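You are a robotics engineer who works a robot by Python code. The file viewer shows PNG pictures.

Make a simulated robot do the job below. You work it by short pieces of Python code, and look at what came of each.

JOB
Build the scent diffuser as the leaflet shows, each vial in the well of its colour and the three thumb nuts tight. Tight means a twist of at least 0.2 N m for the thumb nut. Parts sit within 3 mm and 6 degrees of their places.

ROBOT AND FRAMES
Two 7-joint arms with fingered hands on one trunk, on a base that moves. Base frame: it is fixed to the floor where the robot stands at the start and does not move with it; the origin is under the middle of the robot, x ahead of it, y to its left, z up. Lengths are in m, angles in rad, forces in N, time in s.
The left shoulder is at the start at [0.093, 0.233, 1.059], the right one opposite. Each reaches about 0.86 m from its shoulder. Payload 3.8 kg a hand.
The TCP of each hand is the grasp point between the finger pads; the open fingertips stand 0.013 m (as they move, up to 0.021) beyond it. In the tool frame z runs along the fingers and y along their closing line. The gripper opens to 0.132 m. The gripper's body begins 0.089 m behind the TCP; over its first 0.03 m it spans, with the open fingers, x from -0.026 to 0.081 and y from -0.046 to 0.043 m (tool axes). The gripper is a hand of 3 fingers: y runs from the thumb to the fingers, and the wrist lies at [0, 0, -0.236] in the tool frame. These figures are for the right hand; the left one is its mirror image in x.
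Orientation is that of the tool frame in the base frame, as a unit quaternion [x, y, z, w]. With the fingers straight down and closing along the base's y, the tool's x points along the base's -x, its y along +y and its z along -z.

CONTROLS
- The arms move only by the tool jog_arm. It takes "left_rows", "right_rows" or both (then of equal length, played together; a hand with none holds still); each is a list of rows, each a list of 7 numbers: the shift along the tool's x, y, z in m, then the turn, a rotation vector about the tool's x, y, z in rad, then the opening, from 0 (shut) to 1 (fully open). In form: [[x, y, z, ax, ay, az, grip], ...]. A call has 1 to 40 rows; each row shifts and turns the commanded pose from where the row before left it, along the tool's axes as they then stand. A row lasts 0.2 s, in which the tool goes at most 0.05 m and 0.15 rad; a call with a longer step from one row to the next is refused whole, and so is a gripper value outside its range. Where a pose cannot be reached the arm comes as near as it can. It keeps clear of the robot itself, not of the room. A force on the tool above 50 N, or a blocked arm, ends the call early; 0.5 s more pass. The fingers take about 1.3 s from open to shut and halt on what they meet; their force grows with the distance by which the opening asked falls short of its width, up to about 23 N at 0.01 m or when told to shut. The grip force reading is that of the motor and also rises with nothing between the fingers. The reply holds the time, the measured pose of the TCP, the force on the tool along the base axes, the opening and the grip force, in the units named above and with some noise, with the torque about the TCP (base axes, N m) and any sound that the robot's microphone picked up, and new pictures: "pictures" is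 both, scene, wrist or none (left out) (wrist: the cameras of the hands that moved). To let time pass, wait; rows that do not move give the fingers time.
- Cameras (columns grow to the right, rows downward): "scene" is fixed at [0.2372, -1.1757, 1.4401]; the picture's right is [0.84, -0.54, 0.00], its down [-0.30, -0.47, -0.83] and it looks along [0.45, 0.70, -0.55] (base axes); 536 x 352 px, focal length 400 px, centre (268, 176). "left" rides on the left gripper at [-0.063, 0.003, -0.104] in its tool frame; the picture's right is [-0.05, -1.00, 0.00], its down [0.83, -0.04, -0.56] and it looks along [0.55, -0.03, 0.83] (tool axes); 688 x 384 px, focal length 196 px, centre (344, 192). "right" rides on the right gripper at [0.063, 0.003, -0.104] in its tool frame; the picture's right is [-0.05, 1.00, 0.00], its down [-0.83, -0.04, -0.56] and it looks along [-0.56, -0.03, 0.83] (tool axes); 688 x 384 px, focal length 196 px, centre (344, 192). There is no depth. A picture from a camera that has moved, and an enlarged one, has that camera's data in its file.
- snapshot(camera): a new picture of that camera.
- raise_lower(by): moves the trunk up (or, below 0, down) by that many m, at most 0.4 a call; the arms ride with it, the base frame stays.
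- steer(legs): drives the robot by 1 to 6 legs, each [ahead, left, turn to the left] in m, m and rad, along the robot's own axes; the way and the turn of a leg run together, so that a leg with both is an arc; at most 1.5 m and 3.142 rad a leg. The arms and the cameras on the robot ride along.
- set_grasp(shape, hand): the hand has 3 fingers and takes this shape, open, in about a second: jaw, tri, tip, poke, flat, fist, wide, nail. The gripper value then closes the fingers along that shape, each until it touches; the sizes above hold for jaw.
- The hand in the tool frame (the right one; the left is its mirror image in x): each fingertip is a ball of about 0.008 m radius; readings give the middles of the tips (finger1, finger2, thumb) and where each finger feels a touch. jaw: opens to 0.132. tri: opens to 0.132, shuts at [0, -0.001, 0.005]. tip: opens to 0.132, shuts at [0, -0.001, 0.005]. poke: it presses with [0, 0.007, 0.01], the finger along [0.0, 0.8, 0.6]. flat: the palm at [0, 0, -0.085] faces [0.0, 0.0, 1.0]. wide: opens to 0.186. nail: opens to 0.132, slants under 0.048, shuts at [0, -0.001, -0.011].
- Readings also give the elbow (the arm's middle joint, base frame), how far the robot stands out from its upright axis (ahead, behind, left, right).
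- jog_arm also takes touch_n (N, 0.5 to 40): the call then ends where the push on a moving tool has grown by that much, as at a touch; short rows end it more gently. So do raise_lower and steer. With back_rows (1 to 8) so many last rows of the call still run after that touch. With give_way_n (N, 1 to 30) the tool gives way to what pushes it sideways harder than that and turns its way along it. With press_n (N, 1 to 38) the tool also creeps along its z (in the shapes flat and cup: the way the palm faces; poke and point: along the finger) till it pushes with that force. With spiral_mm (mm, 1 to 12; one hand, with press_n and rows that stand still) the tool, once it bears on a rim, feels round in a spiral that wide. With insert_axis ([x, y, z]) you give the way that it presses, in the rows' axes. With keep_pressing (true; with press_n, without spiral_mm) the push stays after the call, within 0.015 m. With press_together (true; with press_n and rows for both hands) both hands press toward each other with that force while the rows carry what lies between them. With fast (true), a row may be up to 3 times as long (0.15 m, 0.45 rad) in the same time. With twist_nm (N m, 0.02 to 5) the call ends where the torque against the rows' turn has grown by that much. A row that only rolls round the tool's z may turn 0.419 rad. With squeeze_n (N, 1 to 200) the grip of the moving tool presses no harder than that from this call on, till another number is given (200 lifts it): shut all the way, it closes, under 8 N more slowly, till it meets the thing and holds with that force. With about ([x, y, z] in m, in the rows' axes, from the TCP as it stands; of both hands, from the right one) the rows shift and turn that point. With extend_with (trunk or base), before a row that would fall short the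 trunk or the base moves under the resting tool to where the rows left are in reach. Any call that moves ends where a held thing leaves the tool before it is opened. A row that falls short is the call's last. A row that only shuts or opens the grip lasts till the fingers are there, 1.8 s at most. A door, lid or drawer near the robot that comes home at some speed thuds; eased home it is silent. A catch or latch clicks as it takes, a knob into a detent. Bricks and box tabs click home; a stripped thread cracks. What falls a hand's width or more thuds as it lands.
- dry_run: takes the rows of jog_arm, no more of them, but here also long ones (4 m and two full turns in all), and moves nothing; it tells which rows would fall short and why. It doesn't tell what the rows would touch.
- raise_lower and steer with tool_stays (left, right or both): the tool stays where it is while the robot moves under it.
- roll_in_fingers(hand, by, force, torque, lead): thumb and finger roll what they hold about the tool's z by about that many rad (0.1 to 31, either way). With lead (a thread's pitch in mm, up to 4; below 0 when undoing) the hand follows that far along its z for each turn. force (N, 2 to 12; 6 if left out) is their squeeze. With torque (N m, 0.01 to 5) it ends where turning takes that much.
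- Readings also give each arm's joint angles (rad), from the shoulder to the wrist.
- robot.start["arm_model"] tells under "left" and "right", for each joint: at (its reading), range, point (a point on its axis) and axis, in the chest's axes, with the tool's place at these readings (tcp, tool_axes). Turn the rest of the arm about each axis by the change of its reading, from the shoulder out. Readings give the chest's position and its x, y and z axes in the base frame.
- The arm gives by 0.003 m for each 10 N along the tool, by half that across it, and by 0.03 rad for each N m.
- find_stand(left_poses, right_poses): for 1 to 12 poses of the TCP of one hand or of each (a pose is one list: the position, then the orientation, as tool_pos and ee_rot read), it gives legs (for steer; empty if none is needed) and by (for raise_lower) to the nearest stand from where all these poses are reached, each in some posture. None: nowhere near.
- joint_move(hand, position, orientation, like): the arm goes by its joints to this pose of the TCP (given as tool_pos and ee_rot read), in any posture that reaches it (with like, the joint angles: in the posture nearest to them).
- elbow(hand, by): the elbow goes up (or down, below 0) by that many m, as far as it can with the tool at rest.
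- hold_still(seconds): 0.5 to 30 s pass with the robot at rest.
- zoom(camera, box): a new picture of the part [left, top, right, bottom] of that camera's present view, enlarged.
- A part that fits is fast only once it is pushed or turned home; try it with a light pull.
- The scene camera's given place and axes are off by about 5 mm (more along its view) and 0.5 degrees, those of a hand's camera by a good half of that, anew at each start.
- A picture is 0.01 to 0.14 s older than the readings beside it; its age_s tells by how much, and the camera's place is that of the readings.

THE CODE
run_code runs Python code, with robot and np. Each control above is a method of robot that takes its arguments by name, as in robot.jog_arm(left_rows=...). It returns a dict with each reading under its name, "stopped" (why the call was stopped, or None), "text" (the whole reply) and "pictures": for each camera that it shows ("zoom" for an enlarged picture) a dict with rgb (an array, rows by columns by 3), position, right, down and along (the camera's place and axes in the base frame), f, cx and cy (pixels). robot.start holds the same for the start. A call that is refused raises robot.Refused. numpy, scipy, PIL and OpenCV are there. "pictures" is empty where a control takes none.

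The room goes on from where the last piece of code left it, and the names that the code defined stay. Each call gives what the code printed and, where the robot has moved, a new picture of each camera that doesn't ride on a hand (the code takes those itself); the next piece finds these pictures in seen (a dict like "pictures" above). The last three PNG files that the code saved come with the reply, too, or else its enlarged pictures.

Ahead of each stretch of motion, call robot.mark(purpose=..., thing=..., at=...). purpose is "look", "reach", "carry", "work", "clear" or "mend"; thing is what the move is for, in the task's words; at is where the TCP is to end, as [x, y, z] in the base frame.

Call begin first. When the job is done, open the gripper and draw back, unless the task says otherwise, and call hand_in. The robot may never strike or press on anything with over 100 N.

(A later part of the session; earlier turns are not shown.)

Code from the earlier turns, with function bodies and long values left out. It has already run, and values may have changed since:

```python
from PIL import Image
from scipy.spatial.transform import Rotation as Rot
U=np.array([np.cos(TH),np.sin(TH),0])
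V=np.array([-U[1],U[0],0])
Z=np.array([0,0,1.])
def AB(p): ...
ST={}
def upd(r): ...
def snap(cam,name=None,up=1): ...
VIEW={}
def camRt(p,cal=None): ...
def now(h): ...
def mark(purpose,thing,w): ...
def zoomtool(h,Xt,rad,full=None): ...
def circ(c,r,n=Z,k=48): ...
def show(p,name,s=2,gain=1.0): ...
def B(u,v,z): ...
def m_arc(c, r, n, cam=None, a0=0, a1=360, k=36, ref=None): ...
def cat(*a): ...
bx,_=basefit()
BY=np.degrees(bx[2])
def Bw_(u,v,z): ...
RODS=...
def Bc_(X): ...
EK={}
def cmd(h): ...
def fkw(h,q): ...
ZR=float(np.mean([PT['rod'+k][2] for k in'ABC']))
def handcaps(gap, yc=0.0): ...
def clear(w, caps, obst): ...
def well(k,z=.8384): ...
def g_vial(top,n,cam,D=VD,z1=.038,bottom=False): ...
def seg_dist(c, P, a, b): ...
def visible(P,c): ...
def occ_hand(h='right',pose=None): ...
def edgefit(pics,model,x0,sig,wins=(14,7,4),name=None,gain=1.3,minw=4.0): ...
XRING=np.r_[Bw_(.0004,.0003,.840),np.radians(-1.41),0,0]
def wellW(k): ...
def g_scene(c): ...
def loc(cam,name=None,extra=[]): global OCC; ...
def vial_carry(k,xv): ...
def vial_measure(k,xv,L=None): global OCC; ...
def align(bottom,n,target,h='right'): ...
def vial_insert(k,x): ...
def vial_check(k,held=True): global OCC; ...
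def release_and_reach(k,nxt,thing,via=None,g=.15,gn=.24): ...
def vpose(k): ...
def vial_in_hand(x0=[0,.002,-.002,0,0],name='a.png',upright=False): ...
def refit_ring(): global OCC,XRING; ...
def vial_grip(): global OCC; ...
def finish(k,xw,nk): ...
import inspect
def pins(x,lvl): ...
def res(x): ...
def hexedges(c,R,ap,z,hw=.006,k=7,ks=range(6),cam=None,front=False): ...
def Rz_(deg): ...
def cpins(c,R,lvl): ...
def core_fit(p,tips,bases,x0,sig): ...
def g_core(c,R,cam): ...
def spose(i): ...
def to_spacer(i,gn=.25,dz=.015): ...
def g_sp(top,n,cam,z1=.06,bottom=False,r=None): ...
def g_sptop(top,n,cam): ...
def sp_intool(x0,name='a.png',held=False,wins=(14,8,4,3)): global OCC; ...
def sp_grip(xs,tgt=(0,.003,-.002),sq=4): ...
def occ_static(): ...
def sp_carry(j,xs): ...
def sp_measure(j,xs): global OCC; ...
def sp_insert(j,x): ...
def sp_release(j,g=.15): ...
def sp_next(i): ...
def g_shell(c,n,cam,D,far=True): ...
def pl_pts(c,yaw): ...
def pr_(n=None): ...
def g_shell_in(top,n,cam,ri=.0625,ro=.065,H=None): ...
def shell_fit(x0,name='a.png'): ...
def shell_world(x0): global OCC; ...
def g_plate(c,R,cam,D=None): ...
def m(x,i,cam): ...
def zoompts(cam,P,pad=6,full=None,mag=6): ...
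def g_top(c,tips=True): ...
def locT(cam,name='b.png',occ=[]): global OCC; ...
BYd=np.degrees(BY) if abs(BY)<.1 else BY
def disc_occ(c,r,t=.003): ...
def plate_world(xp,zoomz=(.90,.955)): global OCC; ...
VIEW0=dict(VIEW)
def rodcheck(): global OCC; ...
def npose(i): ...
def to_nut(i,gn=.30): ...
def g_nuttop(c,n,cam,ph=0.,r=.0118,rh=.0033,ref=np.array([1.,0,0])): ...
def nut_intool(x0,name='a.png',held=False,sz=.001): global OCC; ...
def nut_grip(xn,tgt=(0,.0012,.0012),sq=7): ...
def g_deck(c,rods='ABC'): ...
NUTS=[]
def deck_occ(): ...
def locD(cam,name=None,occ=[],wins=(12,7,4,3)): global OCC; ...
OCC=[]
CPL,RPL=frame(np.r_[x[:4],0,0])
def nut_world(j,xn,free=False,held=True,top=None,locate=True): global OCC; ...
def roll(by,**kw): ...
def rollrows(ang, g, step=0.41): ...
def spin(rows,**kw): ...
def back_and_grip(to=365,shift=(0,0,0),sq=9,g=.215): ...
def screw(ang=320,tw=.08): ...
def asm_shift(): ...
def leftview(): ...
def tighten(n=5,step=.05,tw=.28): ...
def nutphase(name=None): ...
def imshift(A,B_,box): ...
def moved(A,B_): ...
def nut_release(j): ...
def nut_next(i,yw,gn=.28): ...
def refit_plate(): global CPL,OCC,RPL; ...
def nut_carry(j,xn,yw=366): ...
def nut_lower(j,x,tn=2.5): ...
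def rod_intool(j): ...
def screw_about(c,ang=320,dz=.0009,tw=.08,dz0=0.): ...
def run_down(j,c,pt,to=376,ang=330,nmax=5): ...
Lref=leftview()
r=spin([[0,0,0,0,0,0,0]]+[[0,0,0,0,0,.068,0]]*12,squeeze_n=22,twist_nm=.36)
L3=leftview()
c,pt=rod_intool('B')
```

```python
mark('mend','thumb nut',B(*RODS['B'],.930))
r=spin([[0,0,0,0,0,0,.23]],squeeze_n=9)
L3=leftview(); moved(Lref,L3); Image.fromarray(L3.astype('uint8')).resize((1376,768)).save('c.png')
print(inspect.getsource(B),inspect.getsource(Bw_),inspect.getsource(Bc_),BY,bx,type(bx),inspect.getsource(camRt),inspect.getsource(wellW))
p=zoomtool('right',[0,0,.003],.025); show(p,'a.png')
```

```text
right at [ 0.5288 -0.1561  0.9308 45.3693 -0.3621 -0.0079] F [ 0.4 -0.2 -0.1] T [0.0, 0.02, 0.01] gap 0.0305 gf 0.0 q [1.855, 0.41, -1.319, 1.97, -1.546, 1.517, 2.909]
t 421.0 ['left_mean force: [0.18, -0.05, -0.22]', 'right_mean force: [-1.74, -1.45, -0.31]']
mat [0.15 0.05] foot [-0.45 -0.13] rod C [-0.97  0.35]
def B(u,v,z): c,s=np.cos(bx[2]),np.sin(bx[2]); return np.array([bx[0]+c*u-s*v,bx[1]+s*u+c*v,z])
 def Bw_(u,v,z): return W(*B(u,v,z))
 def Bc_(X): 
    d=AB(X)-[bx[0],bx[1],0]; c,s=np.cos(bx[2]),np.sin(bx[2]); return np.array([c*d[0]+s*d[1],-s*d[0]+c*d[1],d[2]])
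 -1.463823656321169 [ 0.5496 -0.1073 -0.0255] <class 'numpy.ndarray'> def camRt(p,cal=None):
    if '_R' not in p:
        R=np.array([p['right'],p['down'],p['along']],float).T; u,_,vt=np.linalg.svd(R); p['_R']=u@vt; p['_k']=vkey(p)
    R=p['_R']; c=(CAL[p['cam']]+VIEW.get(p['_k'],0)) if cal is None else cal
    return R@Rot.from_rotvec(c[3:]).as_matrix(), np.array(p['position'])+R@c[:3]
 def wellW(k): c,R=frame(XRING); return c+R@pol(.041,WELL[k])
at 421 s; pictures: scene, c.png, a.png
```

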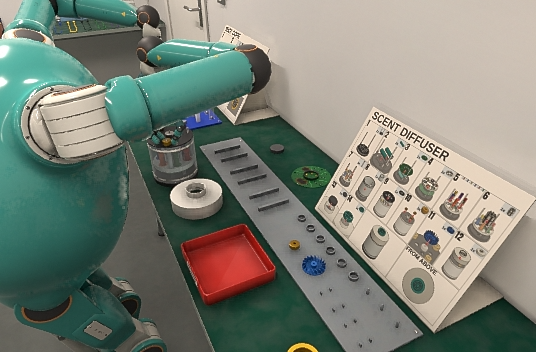

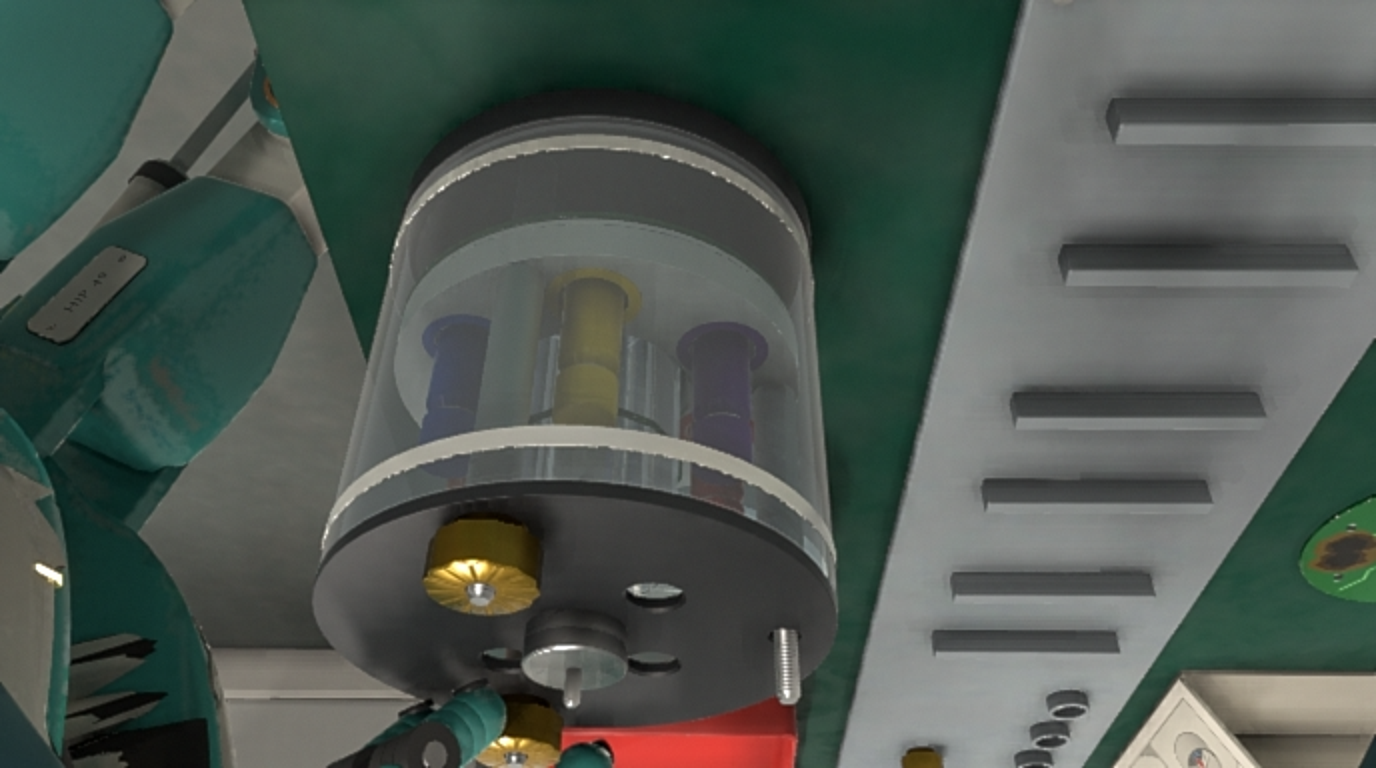

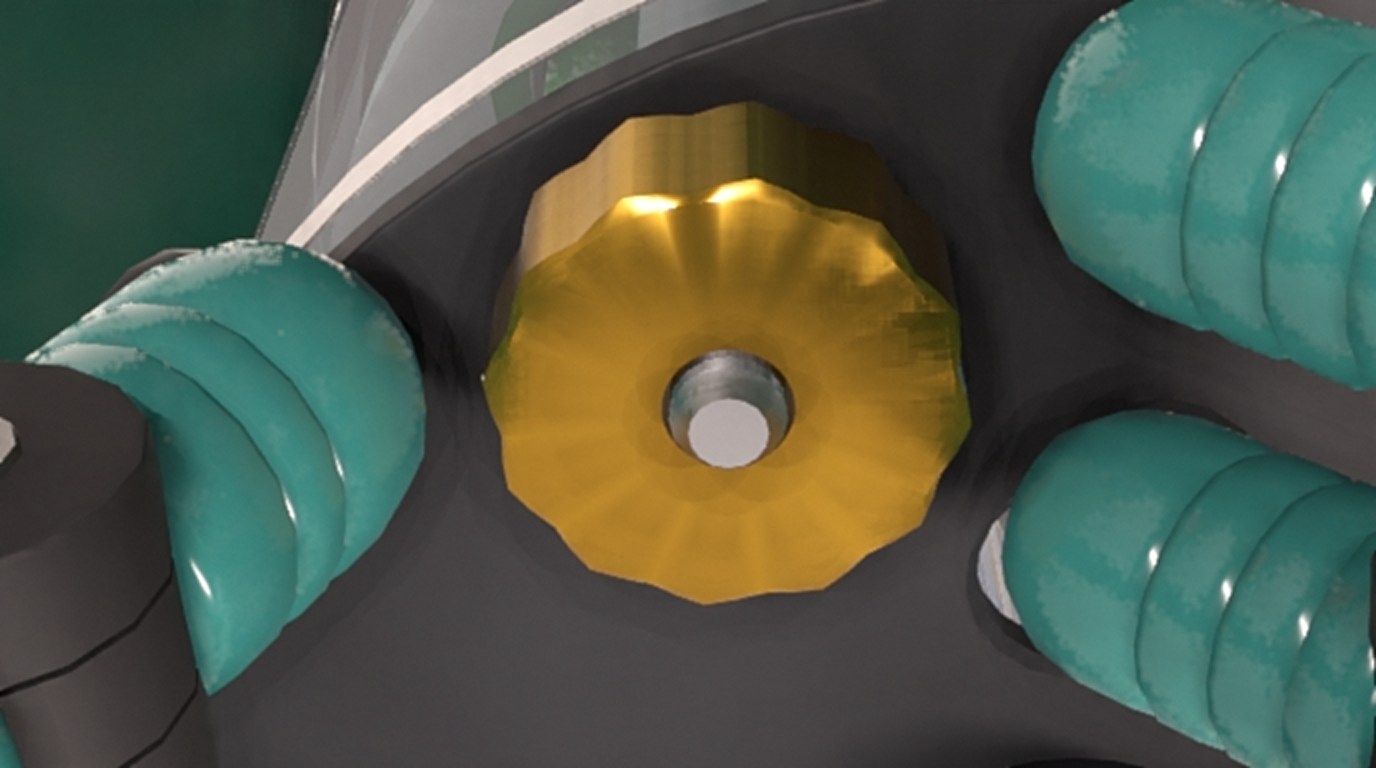

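```python
def set_asm(nb):
    global bx,CPL,RPL,XRING,BY,BYd
    cp=Bc_(CPL); xr=Bc_(XRING[:3]); dy=nb[2]-bx[2]; bx=np.array(nb); CPL=Bw_(*cp); RPL=Rot.from_euler('z',dy).as_matrix()@RPL; XRING=np.r_[Bw_(*xr),XRING[3]+dy,0,0]; BY=BYd=np.degrees(bx[2])
def g_deck2(c):
    rods=''.join(k for k in 'ABC' if k not in NUTS and k!=CUR); G=[g_deck(c,rods)]
    for k in set(NUTS)|({CUR} if CUR else set()): G+=[m_arc(Bw_(*RODS[k],ZR),.0019,Z,c,k=14),m_arc(Bw_(*RODS[k],.9274),.0119,Z,c,110,250,k=16)]
    return cat(*G)
def refit_asm(cams=('left','right','scene')):
    global OCC
    pts=np.vstack([circ(CPL-Z*.005,.067,Z,16),circ(CPL+Z*.018,.056,Z,16)]); pics=[zoompts(c,pts) for c in cams]
    OCC=occ_hand()+[(CPL+Z*.004,CPL+Z*.005,.0125)]+[(Bw_(*RODS[k],.919),Bw_(*RODS[k],.919),.0105) for k in set(NUTS)|({CUR} if CUR else set())]; c0=Bw_(0,0,0)
    G=[g_deck2(camRt(p)[1]) for p in pics]
    def m(x,i,cam):
        P,N,T=G[i]; R=Rot.from_euler('z',x[2]).as_matrix(); return (P-c0)@R.T+c0+U*x[0]+V*x[1]+x[3+3*i:6+3*i],N,T
    sig=[.002,.002,.03]+sum([[.0003 if c=='scene' else .0008]*3 for c in cams],[])
    x,sd,q=edgefit(pics,m,np.zeros(len(sig)),sig,wins=(14,9,5,3),name=['a.png','b.png','c.png'],minw=1.2); OCC=[]
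    print('moved',(x[:2]*1000).round(2),np.degrees(x[2]).round(2),(x[3:]*1000).round(1),q); set_asm(bx+x[:3])
VIEW={k:v for k,v in VIEW.items() if k in VIEW0}; CUR='B'; refit_asm(); print(bx)
xn=nut_intool([0,.002,.003],name=None,sz=.0005); c,pt=rod_intool('B')
```

```text
moved [-1.32  0.89] -1.17 [ 0.  -0.5 -0.4 -0.6  0.2 -0.8  0.1  0.1  0.2] (0.73, 0.32, [288, 197, 225])
[ 0.5483 -0.1064 -0.0459]
nut in tool [0.0013 0.0024 0.0028] [-0. -0.] [0.17 0.05 0.31] (0.28, 0.86, [96])
view right [-0.51  1.5   1.27 -0.06 -0.39  0.28] sd [0.27 0.25 0.28 1.49 1.5  1.46] (0.51, 0.54, [170])
rod tip in tool [0.0016 0.0008 0.    ] tcp z 0.9301
at 421 s; pictures: a.png, b.png, c.png
```

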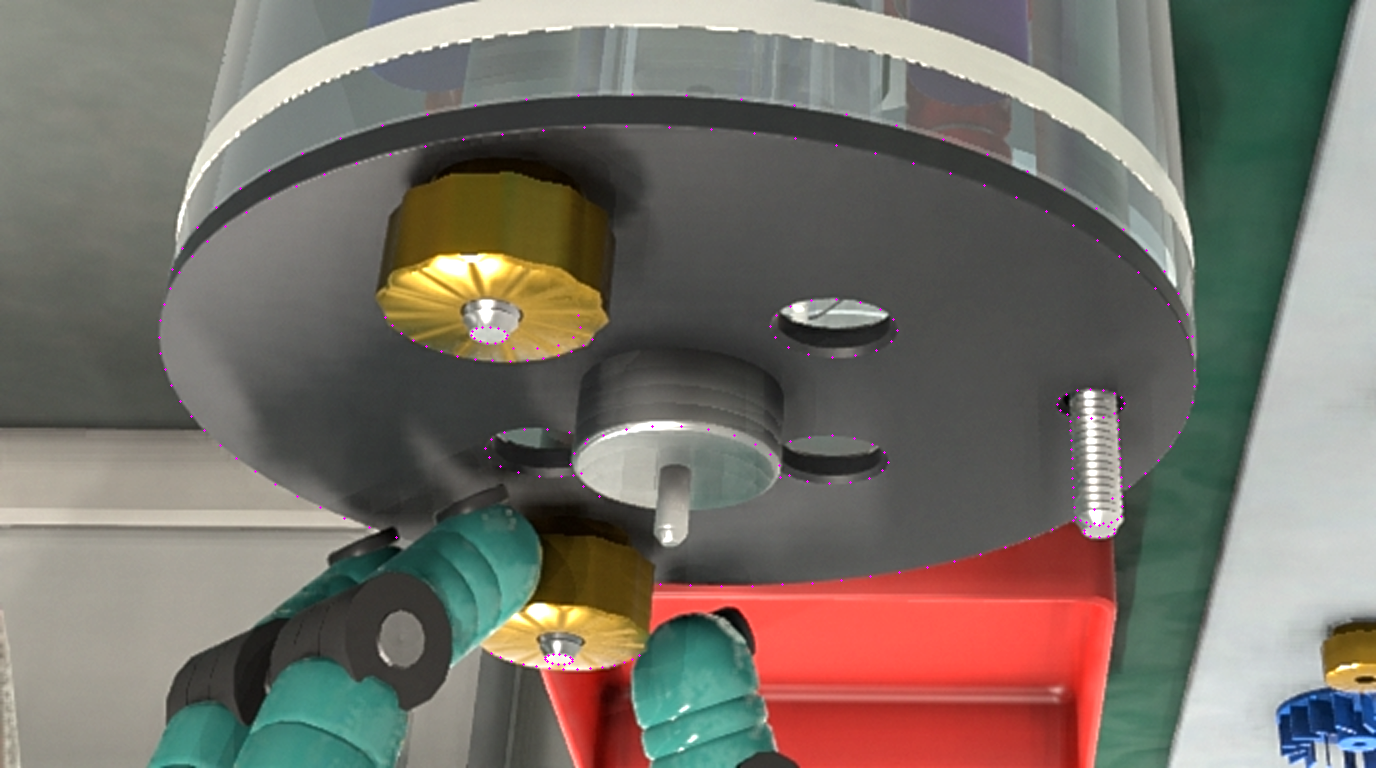

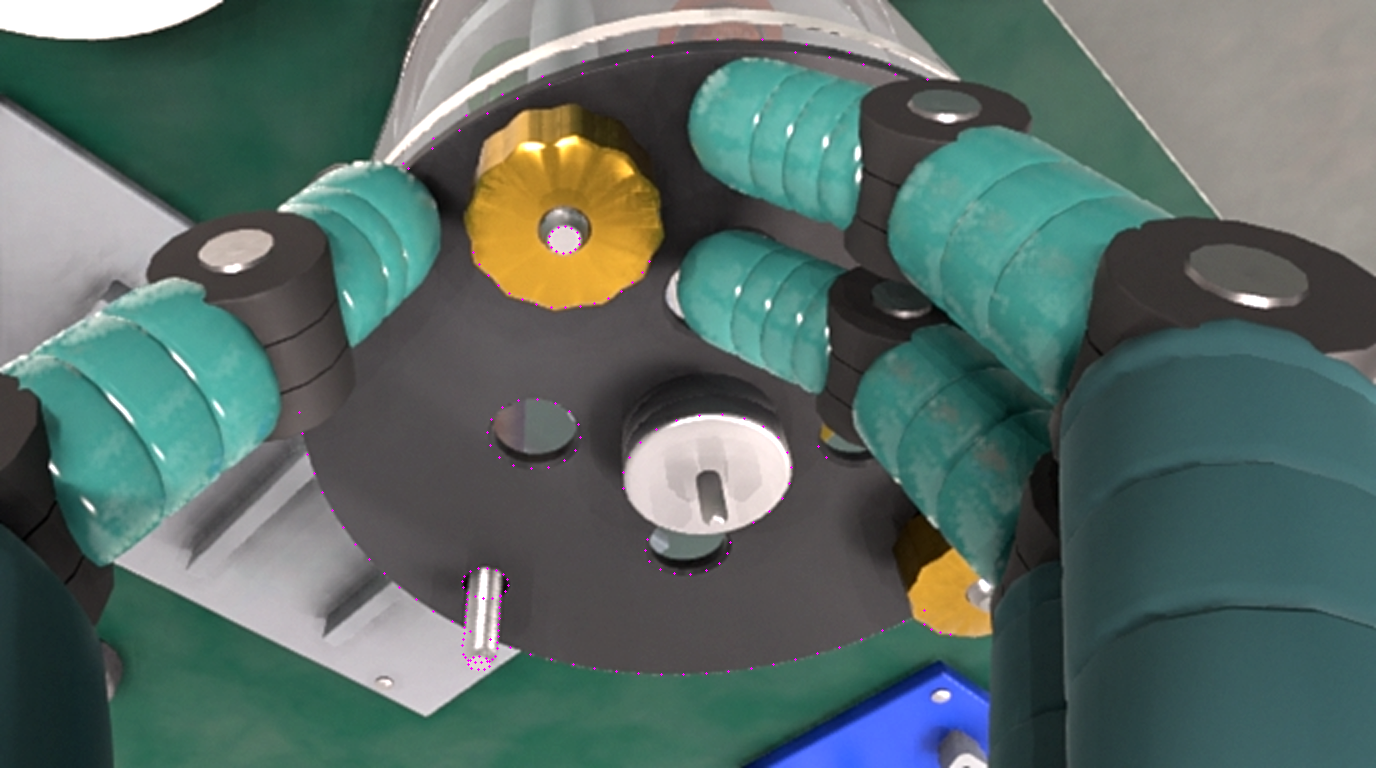

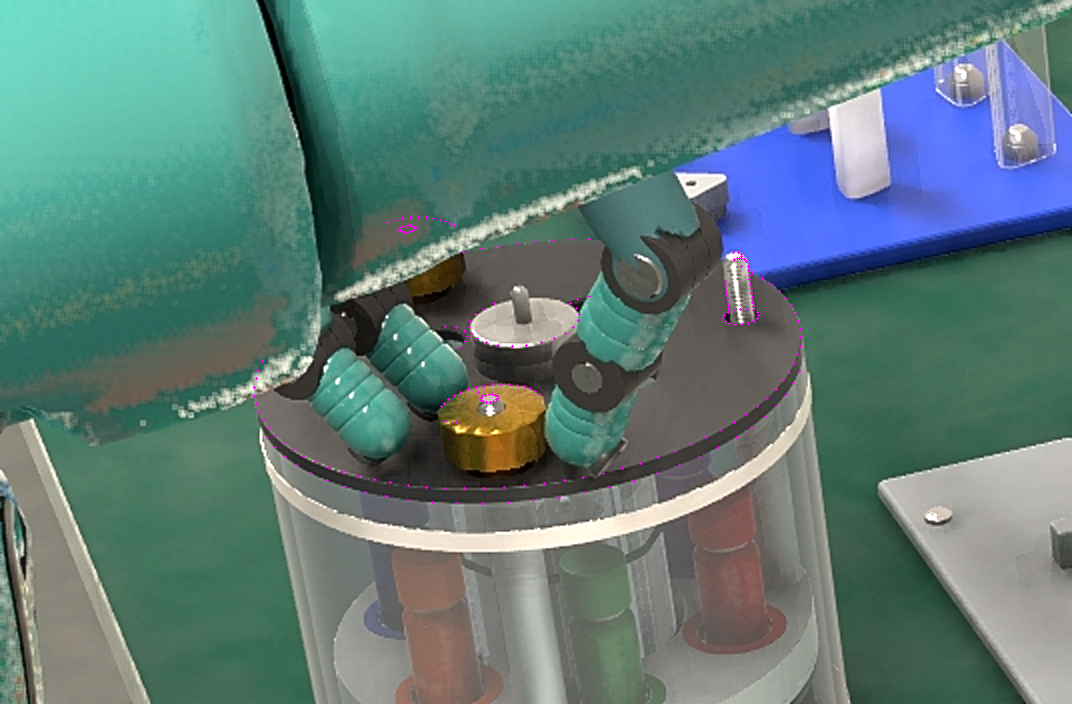

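```python
import inspect
print(cmd('right'),now('right'),ST['right_fingertips'],ST['right_touch'],ST['right_wrist_torque'],ST.get('right_joints'))
print([k for k in ST])
c,pt=rod_intool('B')
xn=nut_intool([c[0],c[1],.0027],name='a.png')
p=snap('left','b.png'); p=snap('right','c.png')
```

```text
[ 0.5291 -0.1562  0.9305 45.2839 -0.2819  0.0127] [ 0.5288 -0.1561  0.9308 45.3693 -0.3621 -0.0079] [[0.0122, 0.0247, 0.0046], [-0.0123, 0.0223, 0.0055], [-0.0002, -0.024, 0.0036]] [[0.0064, 0.0076, 0.0047], [-0.0094, 0.0107, 0.0052], [-0.0023, -0.0093, 0.0033]] [0.0, 0.02, 0.01] None
['stopped', 'clock', 'left_tool_pos', 'left_ee_rot', 'left_force', 'left_wrist_torque', 'left_finger_gap', 'left_finger_force', 'left_shape', 'left_fingertips', 'left_joint angles', 'left_elbow', 'right_tool_pos', 'right_ee_rot', 'right_force', 'right_wrist_torque', 'right_finger_gap', 'right_finger_force', 'right_shape', 'right_fingertips', 'right_joint angles', 'right_elbow', 'trunk travel left (down, up)', 'robot x, y, heading', 'stands out', 'chest position', 'chest axes', 'arm_model', 'left_mean force', 'right_mean force', "left joints allow a turn about the tool's z of", "right joints allow a turn about the tool's z of", 'right_touch', 'stopped in row 5 (right hand)', 'heard', 'right hand out of reach, approached as far as the arm can', 'stopped in row 9 (right hand)', 'stopped in row 7 (right hand)', 'stopped in row 10 (right hand)', 'stopped in row 8 (right hand)', 'stopped in row 15 (right hand)', 'stopped in row 13 (right hand)', 'left_touch', 'stopped in row 15 (left hand)', 'stopped in row 6 (left hand)', 'stopped in row 12 (right hand)', 'stopped in row 11 (right hand)', 'fingers rolled', 'strokes']
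view right [-0.53  1.52  1.39 -0.14 -0.37  0.6 ] sd [0.28 0.25 0.31 1.5  1.5  1.47] (0.5, 0.56, [171])
rod tip in tool [ 0.0017  0.0008 -0.    ] tcp z 0.93
nut in tool [0.0018 0.0026 0.0023] [ 0.01 -0.01] [0.18 0.05 0.32] (0.26, 1.0, [96])
at 421 s; pictures: a.png, b.png, c.png
```

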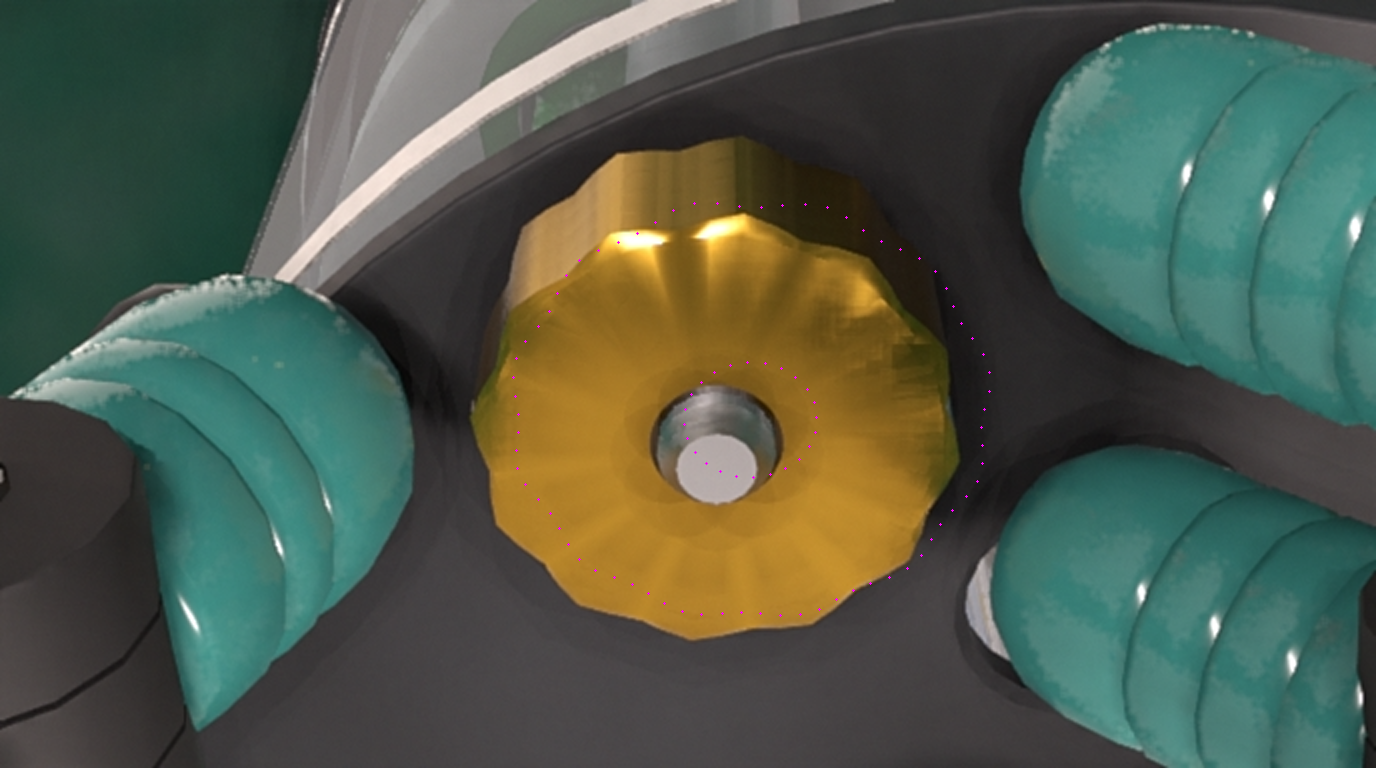

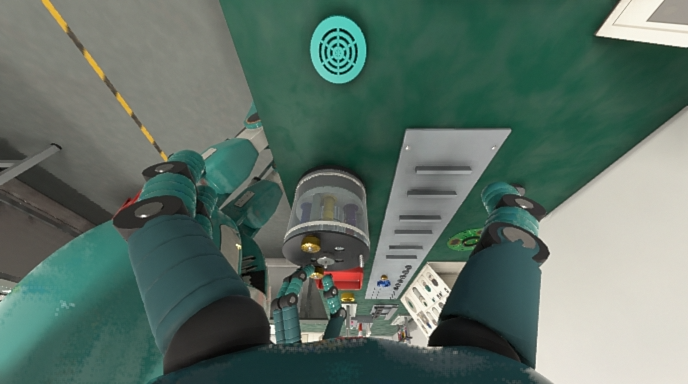

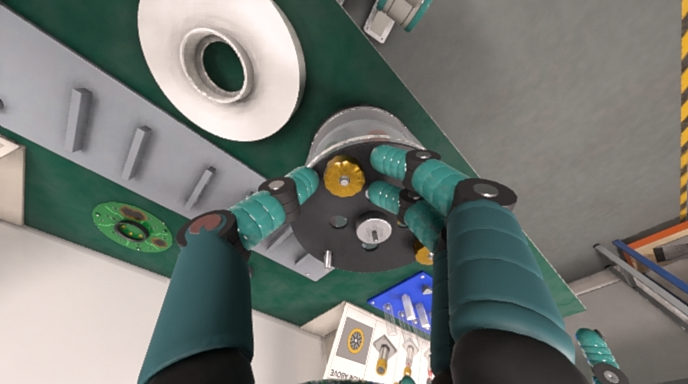

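```python
mark('work','thumb nut',cmd('right'))
g=.23
r=spin([[.0008,.0008,0,0,0,0,g]]+rollrows(-(140-cmd('right')[3]),g))
c,pt=rod_intool('B')
pr=nutphase('a.png')
print(ST['right_fingertips'],ST['right_joint angles'])
```

```text
right at [  0.5302  -0.1561   0.9301 140.0993   0.       0.    ] F [ 0.   0.9 -0.6] T [0.0, 0.02, -0.02] gap 0.0304 gf 0.1 q [1.84, 0.405, -1.309, 1.969, -1.557, 1.534, 1.258]
t 422.8 []
view right [-0.62 -0.22  0.54 -0.54 -0.28  0.64] sd [0.23 0.23 0.16 1.39 1.44 1.41] (0.71, 0.28, [203])
rod tip in tool [-0.0004 -0.0006 -0.0002] tcp z 0.9299
[[0.0124, 0.0235, 0.0051], [-0.0123, 0.0223, 0.0055], [-0.0002, -0.024, 0.0036]] [1.84, 0.405, -1.309, 1.969, -1.557, 1.534, 1.258]
at 423 s; pictures: scene, a.png
```

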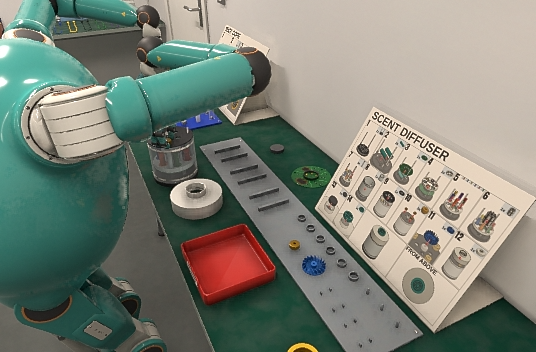

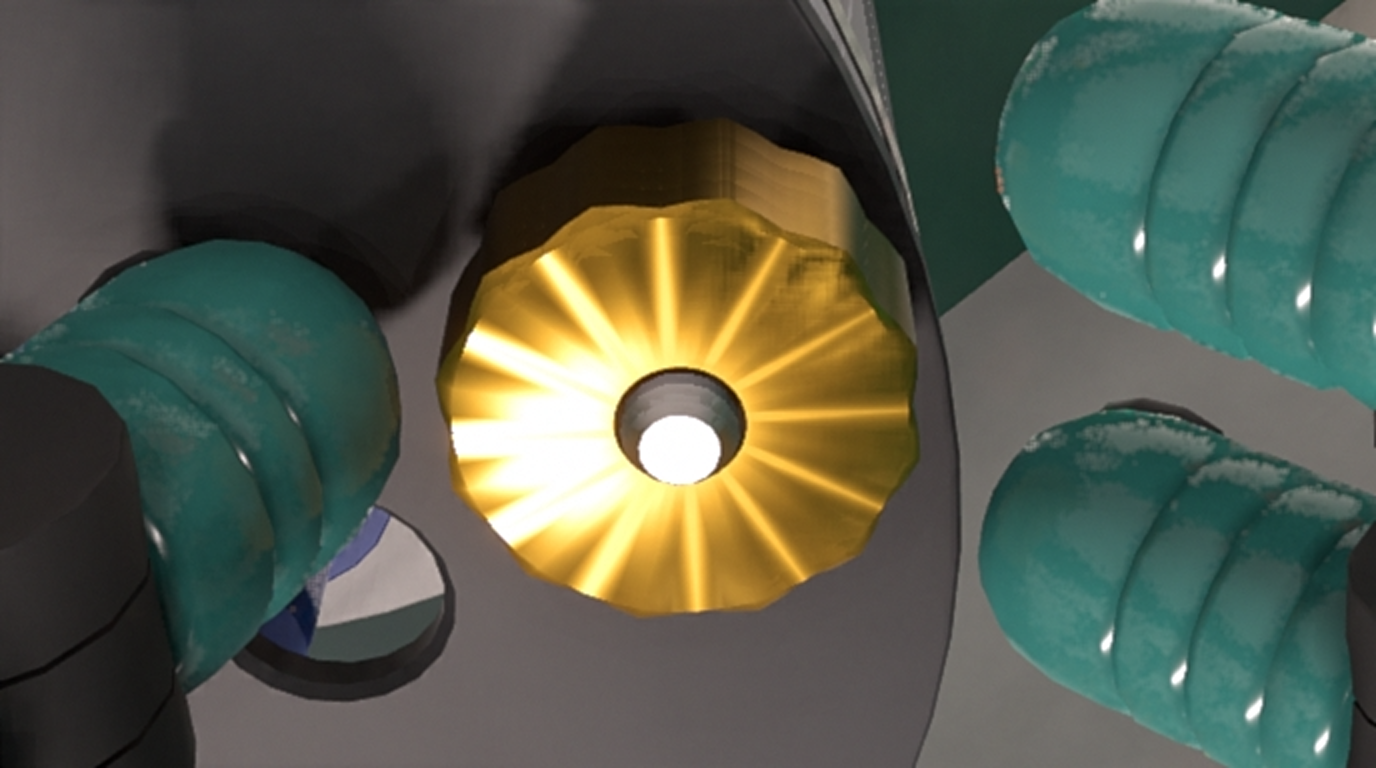

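```python
Lref=leftview()
r=spin([[-.0007,-.0017,0,0,0,0,.23],[0,0,0,0,0,0,0],[0,0,0,0,0,0,0],[0,0,0,0,0,0,0]],squeeze_n=18)
print(ST['right_fingertips'],ST['right_touch'],ST.get('right_mean force'))
moved(Lref,leftview())
pr=nutphase('a.png')
```

```text
right at [  0.5295  -0.1537   0.9296 139.8436  -0.0449  -0.1054] F [1.5 0.1 0.4] T [0.0, 0.02, -0.02] gap 0.0179 gf 17.6 q [1.841, 0.401, -1.311, 1.962, -1.559, 1.534, 1.257]
t 424.2 ['left_mean force: [0.14, 0.37, -0.2]', 'right_mean force: [0.72, 0.59, 0.24]', 'right_touch: [[0.0085, 0.0111, 0.0049], [-0.0097, 0.0116, 0.0053], [-0.0011, -0.011, 0.0041]]']
[[0.012, 0.0145, 0.0046], [-0.0123, 0.0164, 0.0054], [0.0001, -0.016, 0.0036]] [[0.0085, 0.0111, 0.0049], [-0.0097, 0.0116, 0.0053], [-0.0011, -0.011, 0.0041]] [0.72, 0.59, 0.24]
mat [-0.01  0.1 ] foot [-0.33  0.11] rod C [-0.35 -0.28]
at 424 s; pictures: scene, a.png
```

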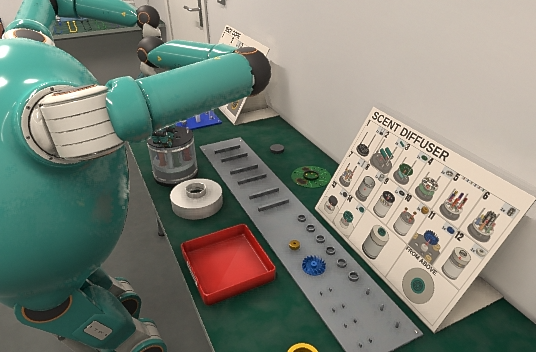

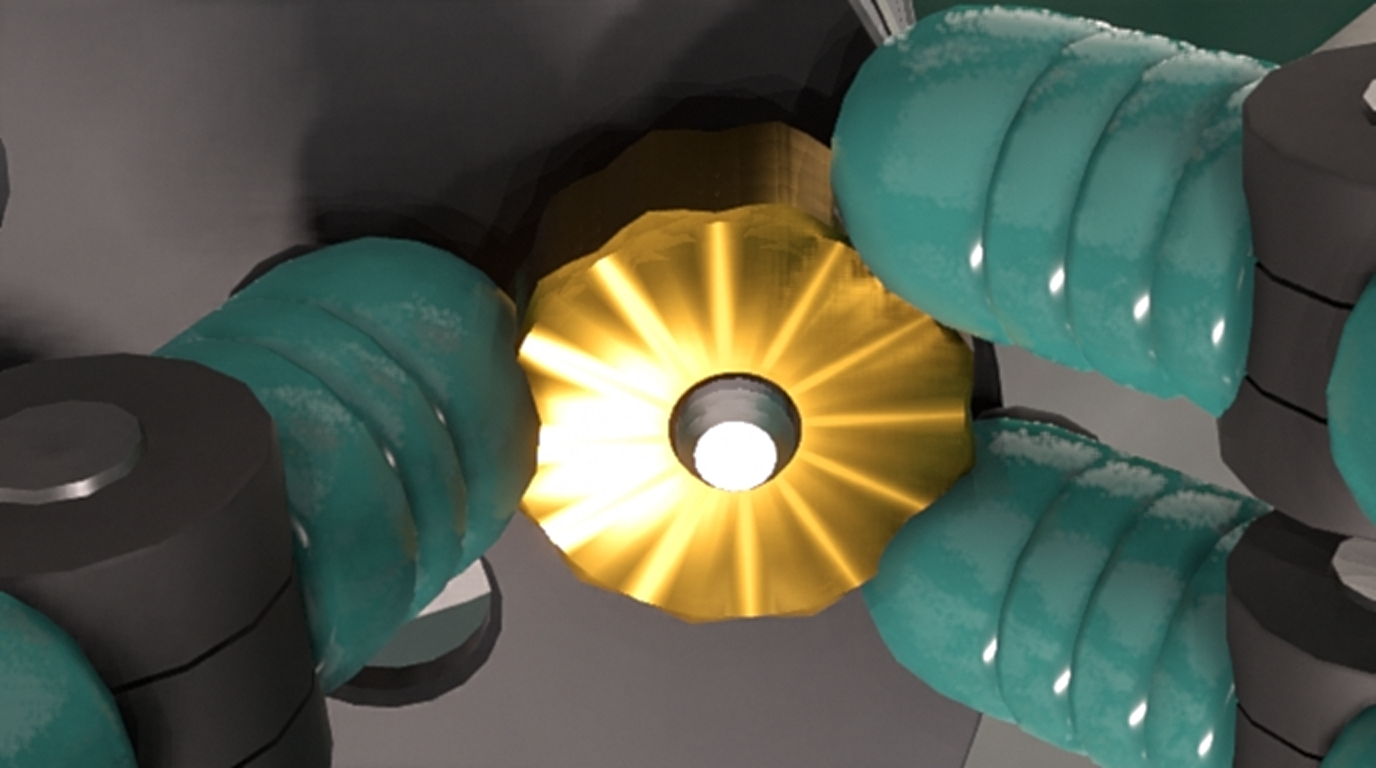

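```python
r=spin([[-.0004,0,0,0,0,.06,0]]+[[0,0,0,0,0,.07,0]]*4,twist_nm=.28)
print(ST['right_fingertips'],ST['right_touch'],ST['right_wrist_torque'])
moved(Lref,leftview())
pr=nutphase('a.png')
```

```text
right at [  0.5288  -0.1551   0.9291 120.5915  -0.0965   0.0619] F [ 2.8 -2.2 -1. ] T [-0.04, 0.0, 0.13] gap 0.0175 gf 17.7 q [1.841, 0.398, -1.312, 1.963, -1.559, 1.538, 1.597]
t 425.6 ['right_touch: [[0.0077, 0.0089, 0.0039], [-0.0078, 0.0125, 0.0038], [0.0001, -0.0104, 0.0028]]']
[[0.0121, 0.0123, 0.0041], [-0.0119, 0.0159, 0.0035], [-0.0003, -0.0166, 0.0026]] [[0.0077, 0.0089, 0.0039], [-0.0078, 0.0125, 0.0038], [0.0001, -0.0104, 0.0028]] [-0.04, 0.0, 0.13]
mat [-0.08  0.03] foot [-1.61  0.45] rod C [-1.85  0.67]
at 426 s; pictures: scene, a.png
```

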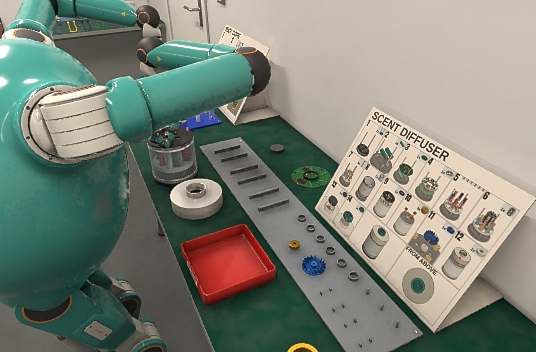

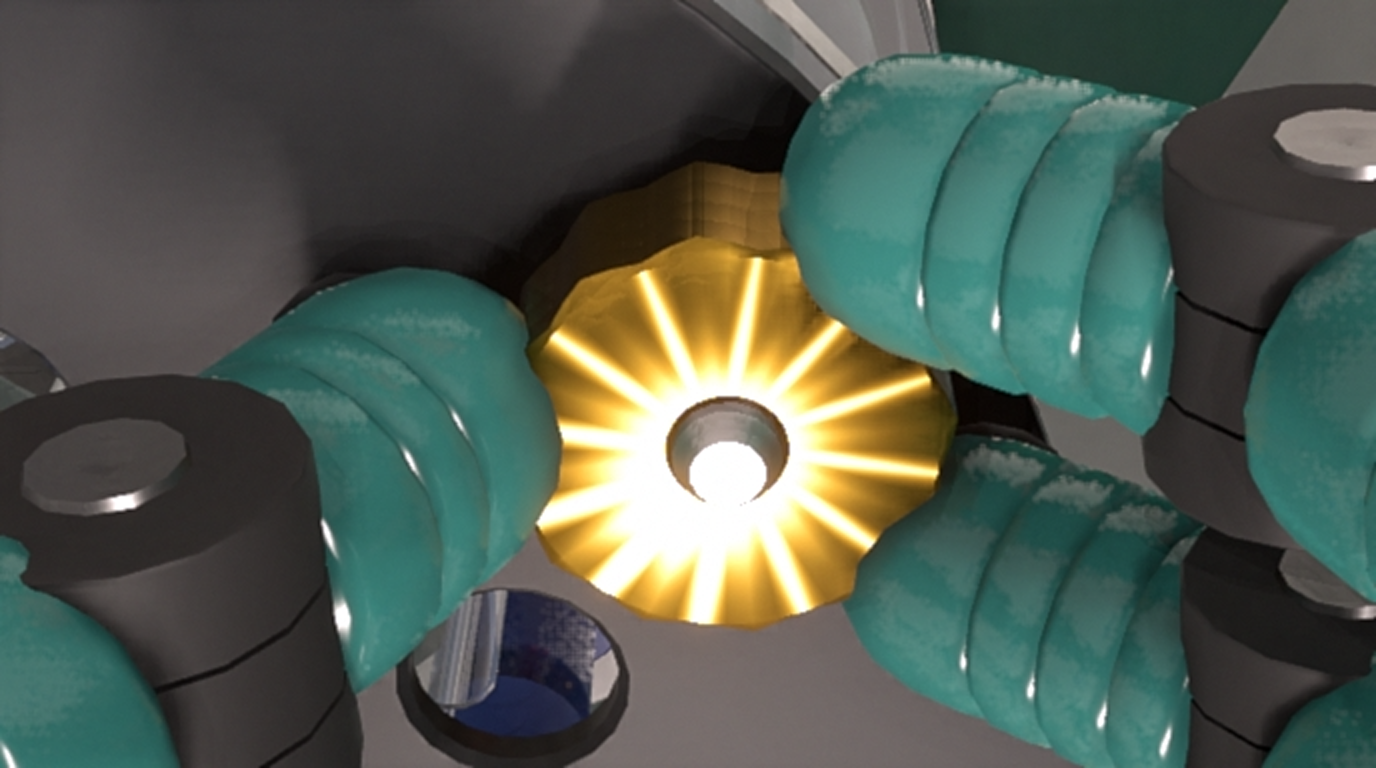

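```python
Rt=EK['right'][1]
print(np.array(ST['right_force'])@Rt, np.array(ST['right_wrist_torque'])@Rt)
print(r['text'])
c,pt=rod_intool('B')
```

```text
[ 3.356  -1.3291  0.9904] [-0.0169  0.0366 -0.1299]
clock: 425.6
left_tool_pos: [0.5875, 0.0251, 0.954]
left_ee_rot: [-0.639, 0.76, -0.076, -0.091]
left_force: [0.1, -0.2, -0.2]
left_wrist_torque: [0.0, -0.02, 0.01]
left_finger_gap: 0.1662
left_finger_force: 0.0
left_shape: wide
left_fingertips: [[-0.0132, 0.0906, -0.0066], [0.0121, 0.0902, -0.0063], [0.0, -0.0916, -0.0068]]
left_joint angles: [1.541, 1.677, -1.307, 2.059, -1.189, 1.281, 0.433]
left_elbow: [0.3408, 0.2332, 1.2341]
right_tool_pos: [0.5097, -0.2095, 0.9291]
right_ee_rot: [0.841, -0.54, 0.0, 0.001]
right_force: [2.6, -2.5, -1.0]
right_wrist_torque: [-0.04, 0.0, 0.13]
right_finger_gap: 0.0175
right_finger_force: 17.7
right_shape: tip
right_fingertips: [[0.0121, 0.0123, 0.0041], [-0.0119, 0.0159, 0.0035], [-0.0003, -0.0166, 0.0026]]
right_touch: [[0.0077, 0.0089, 0.0039], [-0.0078, 0.0125, 0.0038], [0.0001, -0.0104, 0.0028]]
right_joint angles: [1.841, 0.398, -1.312, 1.963, -1.559, 1.538, 1.597]
right_elbow: [0.6163, -0.4909, 1.1762]
right joints allow a turn about the tool's z of: [1.396, -4.538]
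trunk travel left (down, up): [-0.45, 0.031]
robot x, y, heading: [0.2246, -0.3097, 0.074]
stands out: [0.491, 0.28, 0.608, 0.305]
chest position: [0.232, -0.3072, 1.1558]
chest axes: [[0.9627, 0.0749, -0.26], [-0.0775, 0.997, 0.0001], [0.2592, 0.02, 0.9656]]
view right [-0.97  2.21  0.48  0.   -0.59 -1.52] sd [0.27 0.25 0.22 1.47 1.5  1.43] (0.52, 0.65, [171])
rod tip in tool [ 0.0002  0.0013 -0.0012] tcp z 0.9289
at 426 s; pictures: 1257_zoom.png
```

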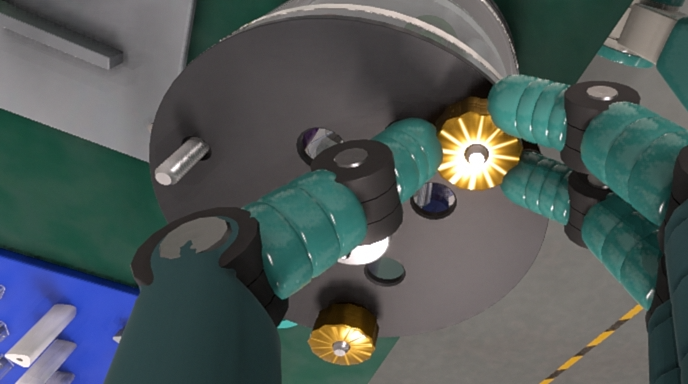

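```python
print(ST['fingers rolled'],ST['strokes'])
for k in range(2):
    r=upd(robot.hold_still(seconds=.5))
    print(np.array(ST['right_mean force'])@Rt if 'right_mean force' in r else None, np.array(ST['right_force'])@Rt, ST['right_wrist_torque'],ST['right_fingertips'],ST['right_touch'])
moved(Lref,leftview())
pr=nutphase('a.png')
```

```text
6.301 3
[ 1.957  -1.9536 -0.1871] [ 2.153  -1.1059 -0.1065] [-0.05, 0.01, 0.09] [[0.0121, 0.0123, 0.0041], [-0.0119, 0.0159, 0.0035], [-0.0003, -0.0166, 0.0026]] [[0.0074, 0.0088, 0.004], [-0.0072, 0.0121, 0.004], [0.0007, -0.0095, 0.0027]]
[ 2.4628 -1.3501  0.2125] [ 1.6147 -1.1312 -0.3053] [0.01, 0.01, 0.13] [[0.0121, 0.0123, 0.0041], [-0.0119, 0.0159, 0.0035], [-0.0003, -0.0166, 0.0026]] [[0.0074, 0.0092, 0.0042], [-0.0073, 0.0118, 0.0043], [-0.0001, -0.01, 0.0031]]
mat [-0.25  0.1 ] foot [-2.44  0.45] rod C [-2.    1.07]
at 427 s; pictures: scene, a.png
```

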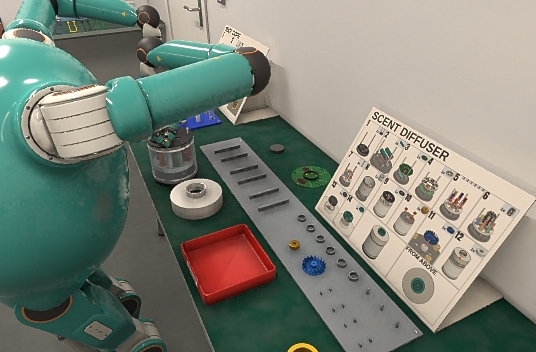

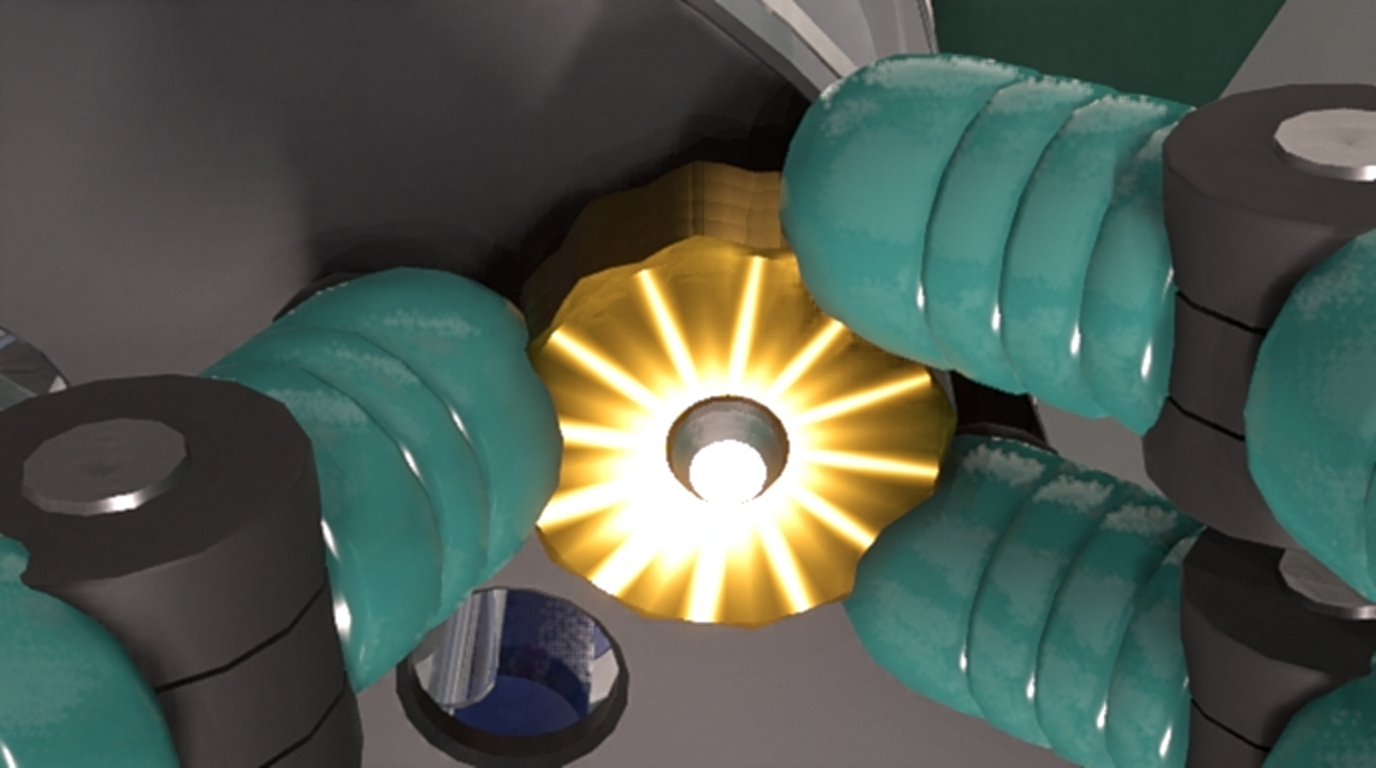

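```python
def report(name='a.png'):
    Rt=EK['right'][1]
    print('F tool',(np.array(ST['right_force'])@Rt).round(1),'Tz',ST['right_wrist_torque'][2],ST['right_fingertips'],ST['right_touch'])
    moved(Lref,leftview()); return nutphase(name)
r=spin([[0,-.0005,0,0,0,.07,0]]+[[0,0,0,0,0,.07,0]]*2,twist_nm=.2)
pr=report()
```

```text
right at [  0.5288  -0.1556   0.9293 108.6625  -0.0179   0.161 ] F [ 0.1 -2.8 -0.1] T [-0.02, 0.03, 0.18] gap 0.0172 gf 17.9 q [1.841, 0.4, -1.311, 1.963, -1.557, 1.538, 1.801]
t 427.6 ['right_touch: [[0.0078, 0.0096, 0.0044], [-0.0077, 0.0125, 0.0044], [0.0009, -0.0089, 0.0023]]']
F tool [2.7 0.8 0.1] Tz 0.18 [[0.0121, 0.0123, 0.0041], [-0.012, 0.017, 0.0047], [-0.0003, -0.0152, 0.0032]] [[0.0078, 0.0096, 0.0044], [-0.0077, 0.0125, 0.0044], [0.0009, -0.0089, 0.0023]]
mat [ 0.13 -0.03] foot [-2.72  0.13] rod C [-3.68  0.93]
at 428 s; pictures: scene, a.png
```

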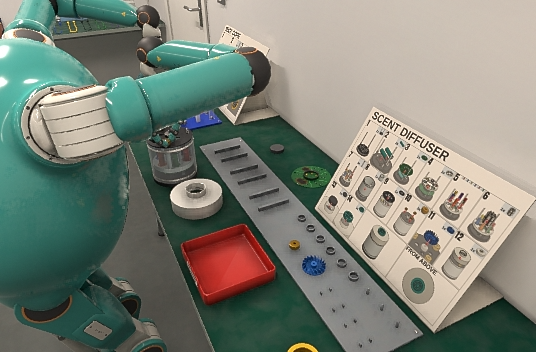

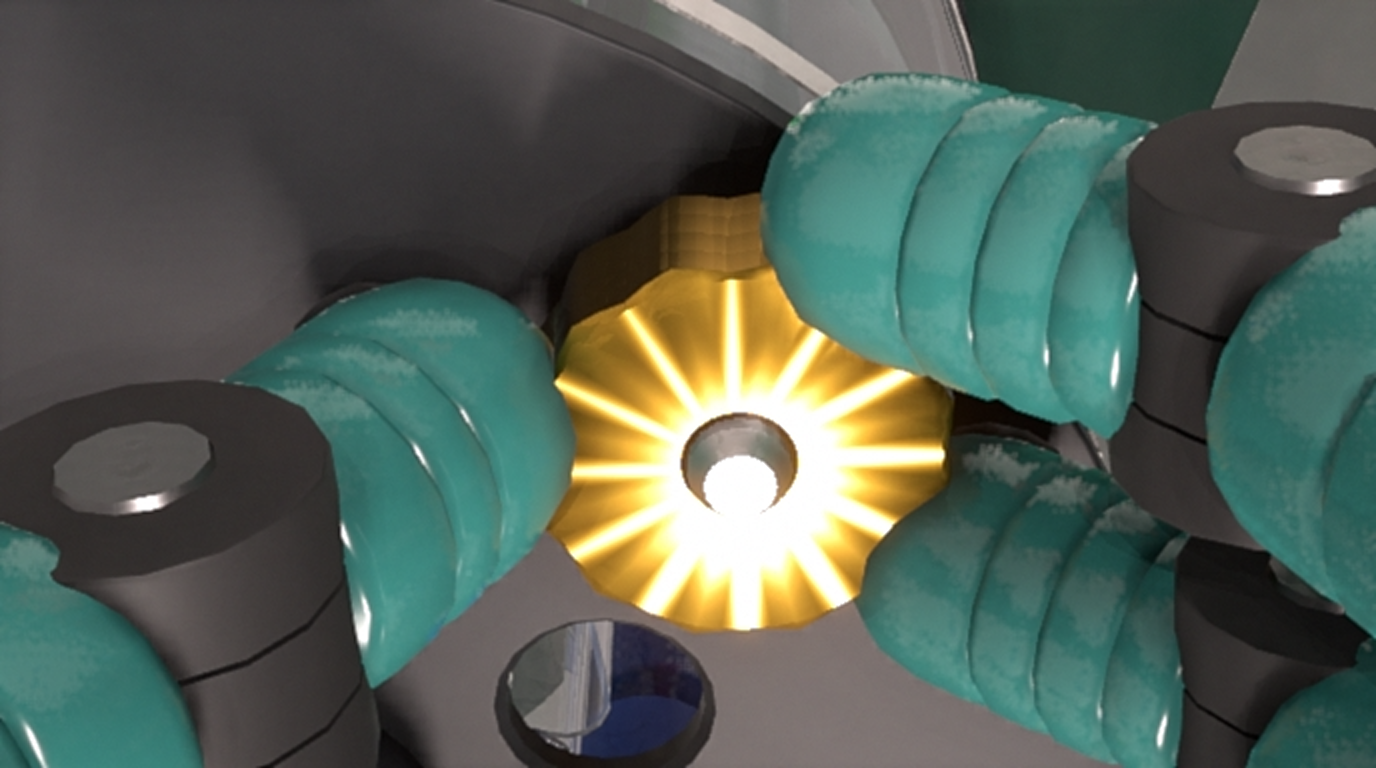

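```python
r=spin([[0,0,0,0,0,.08,0]]*3,twist_nm=.15)
pr=report()
```

```text
right at [ 0.5283 -0.1556  0.9307 95.1894 -0.2425  0.0828] F [-2.7 -3.2  0.6] T [0.01, 0.04, 0.11] gap 0.0167 gf 17.5 q [1.841, 0.401, -1.309, 1.962, -1.552, 1.536, 2.035]
t 428.4 ['right_touch: [[0.0057, 0.0077, 0.004], [-0.0092, 0.0141, 0.0056], [-0.0032, -0.0077, 0.0032]]']
F tool [ 3.   2.9 -0.6] Tz 0.11 [[0.0119, 0.0108, 0.0044], [-0.012, 0.019, 0.0044], [0.0005, -0.0143, 0.0031]] [[0.0057, 0.0077, 0.004], [-0.0092, 0.0141, 0.0056], [-0.0032, -0.0077, 0.0032]]
mat [ 0.49 -0.48] foot [-3.48 -1.58] rod C [-3.86  0.32]
at 428 s; pictures: scene, a.png
```

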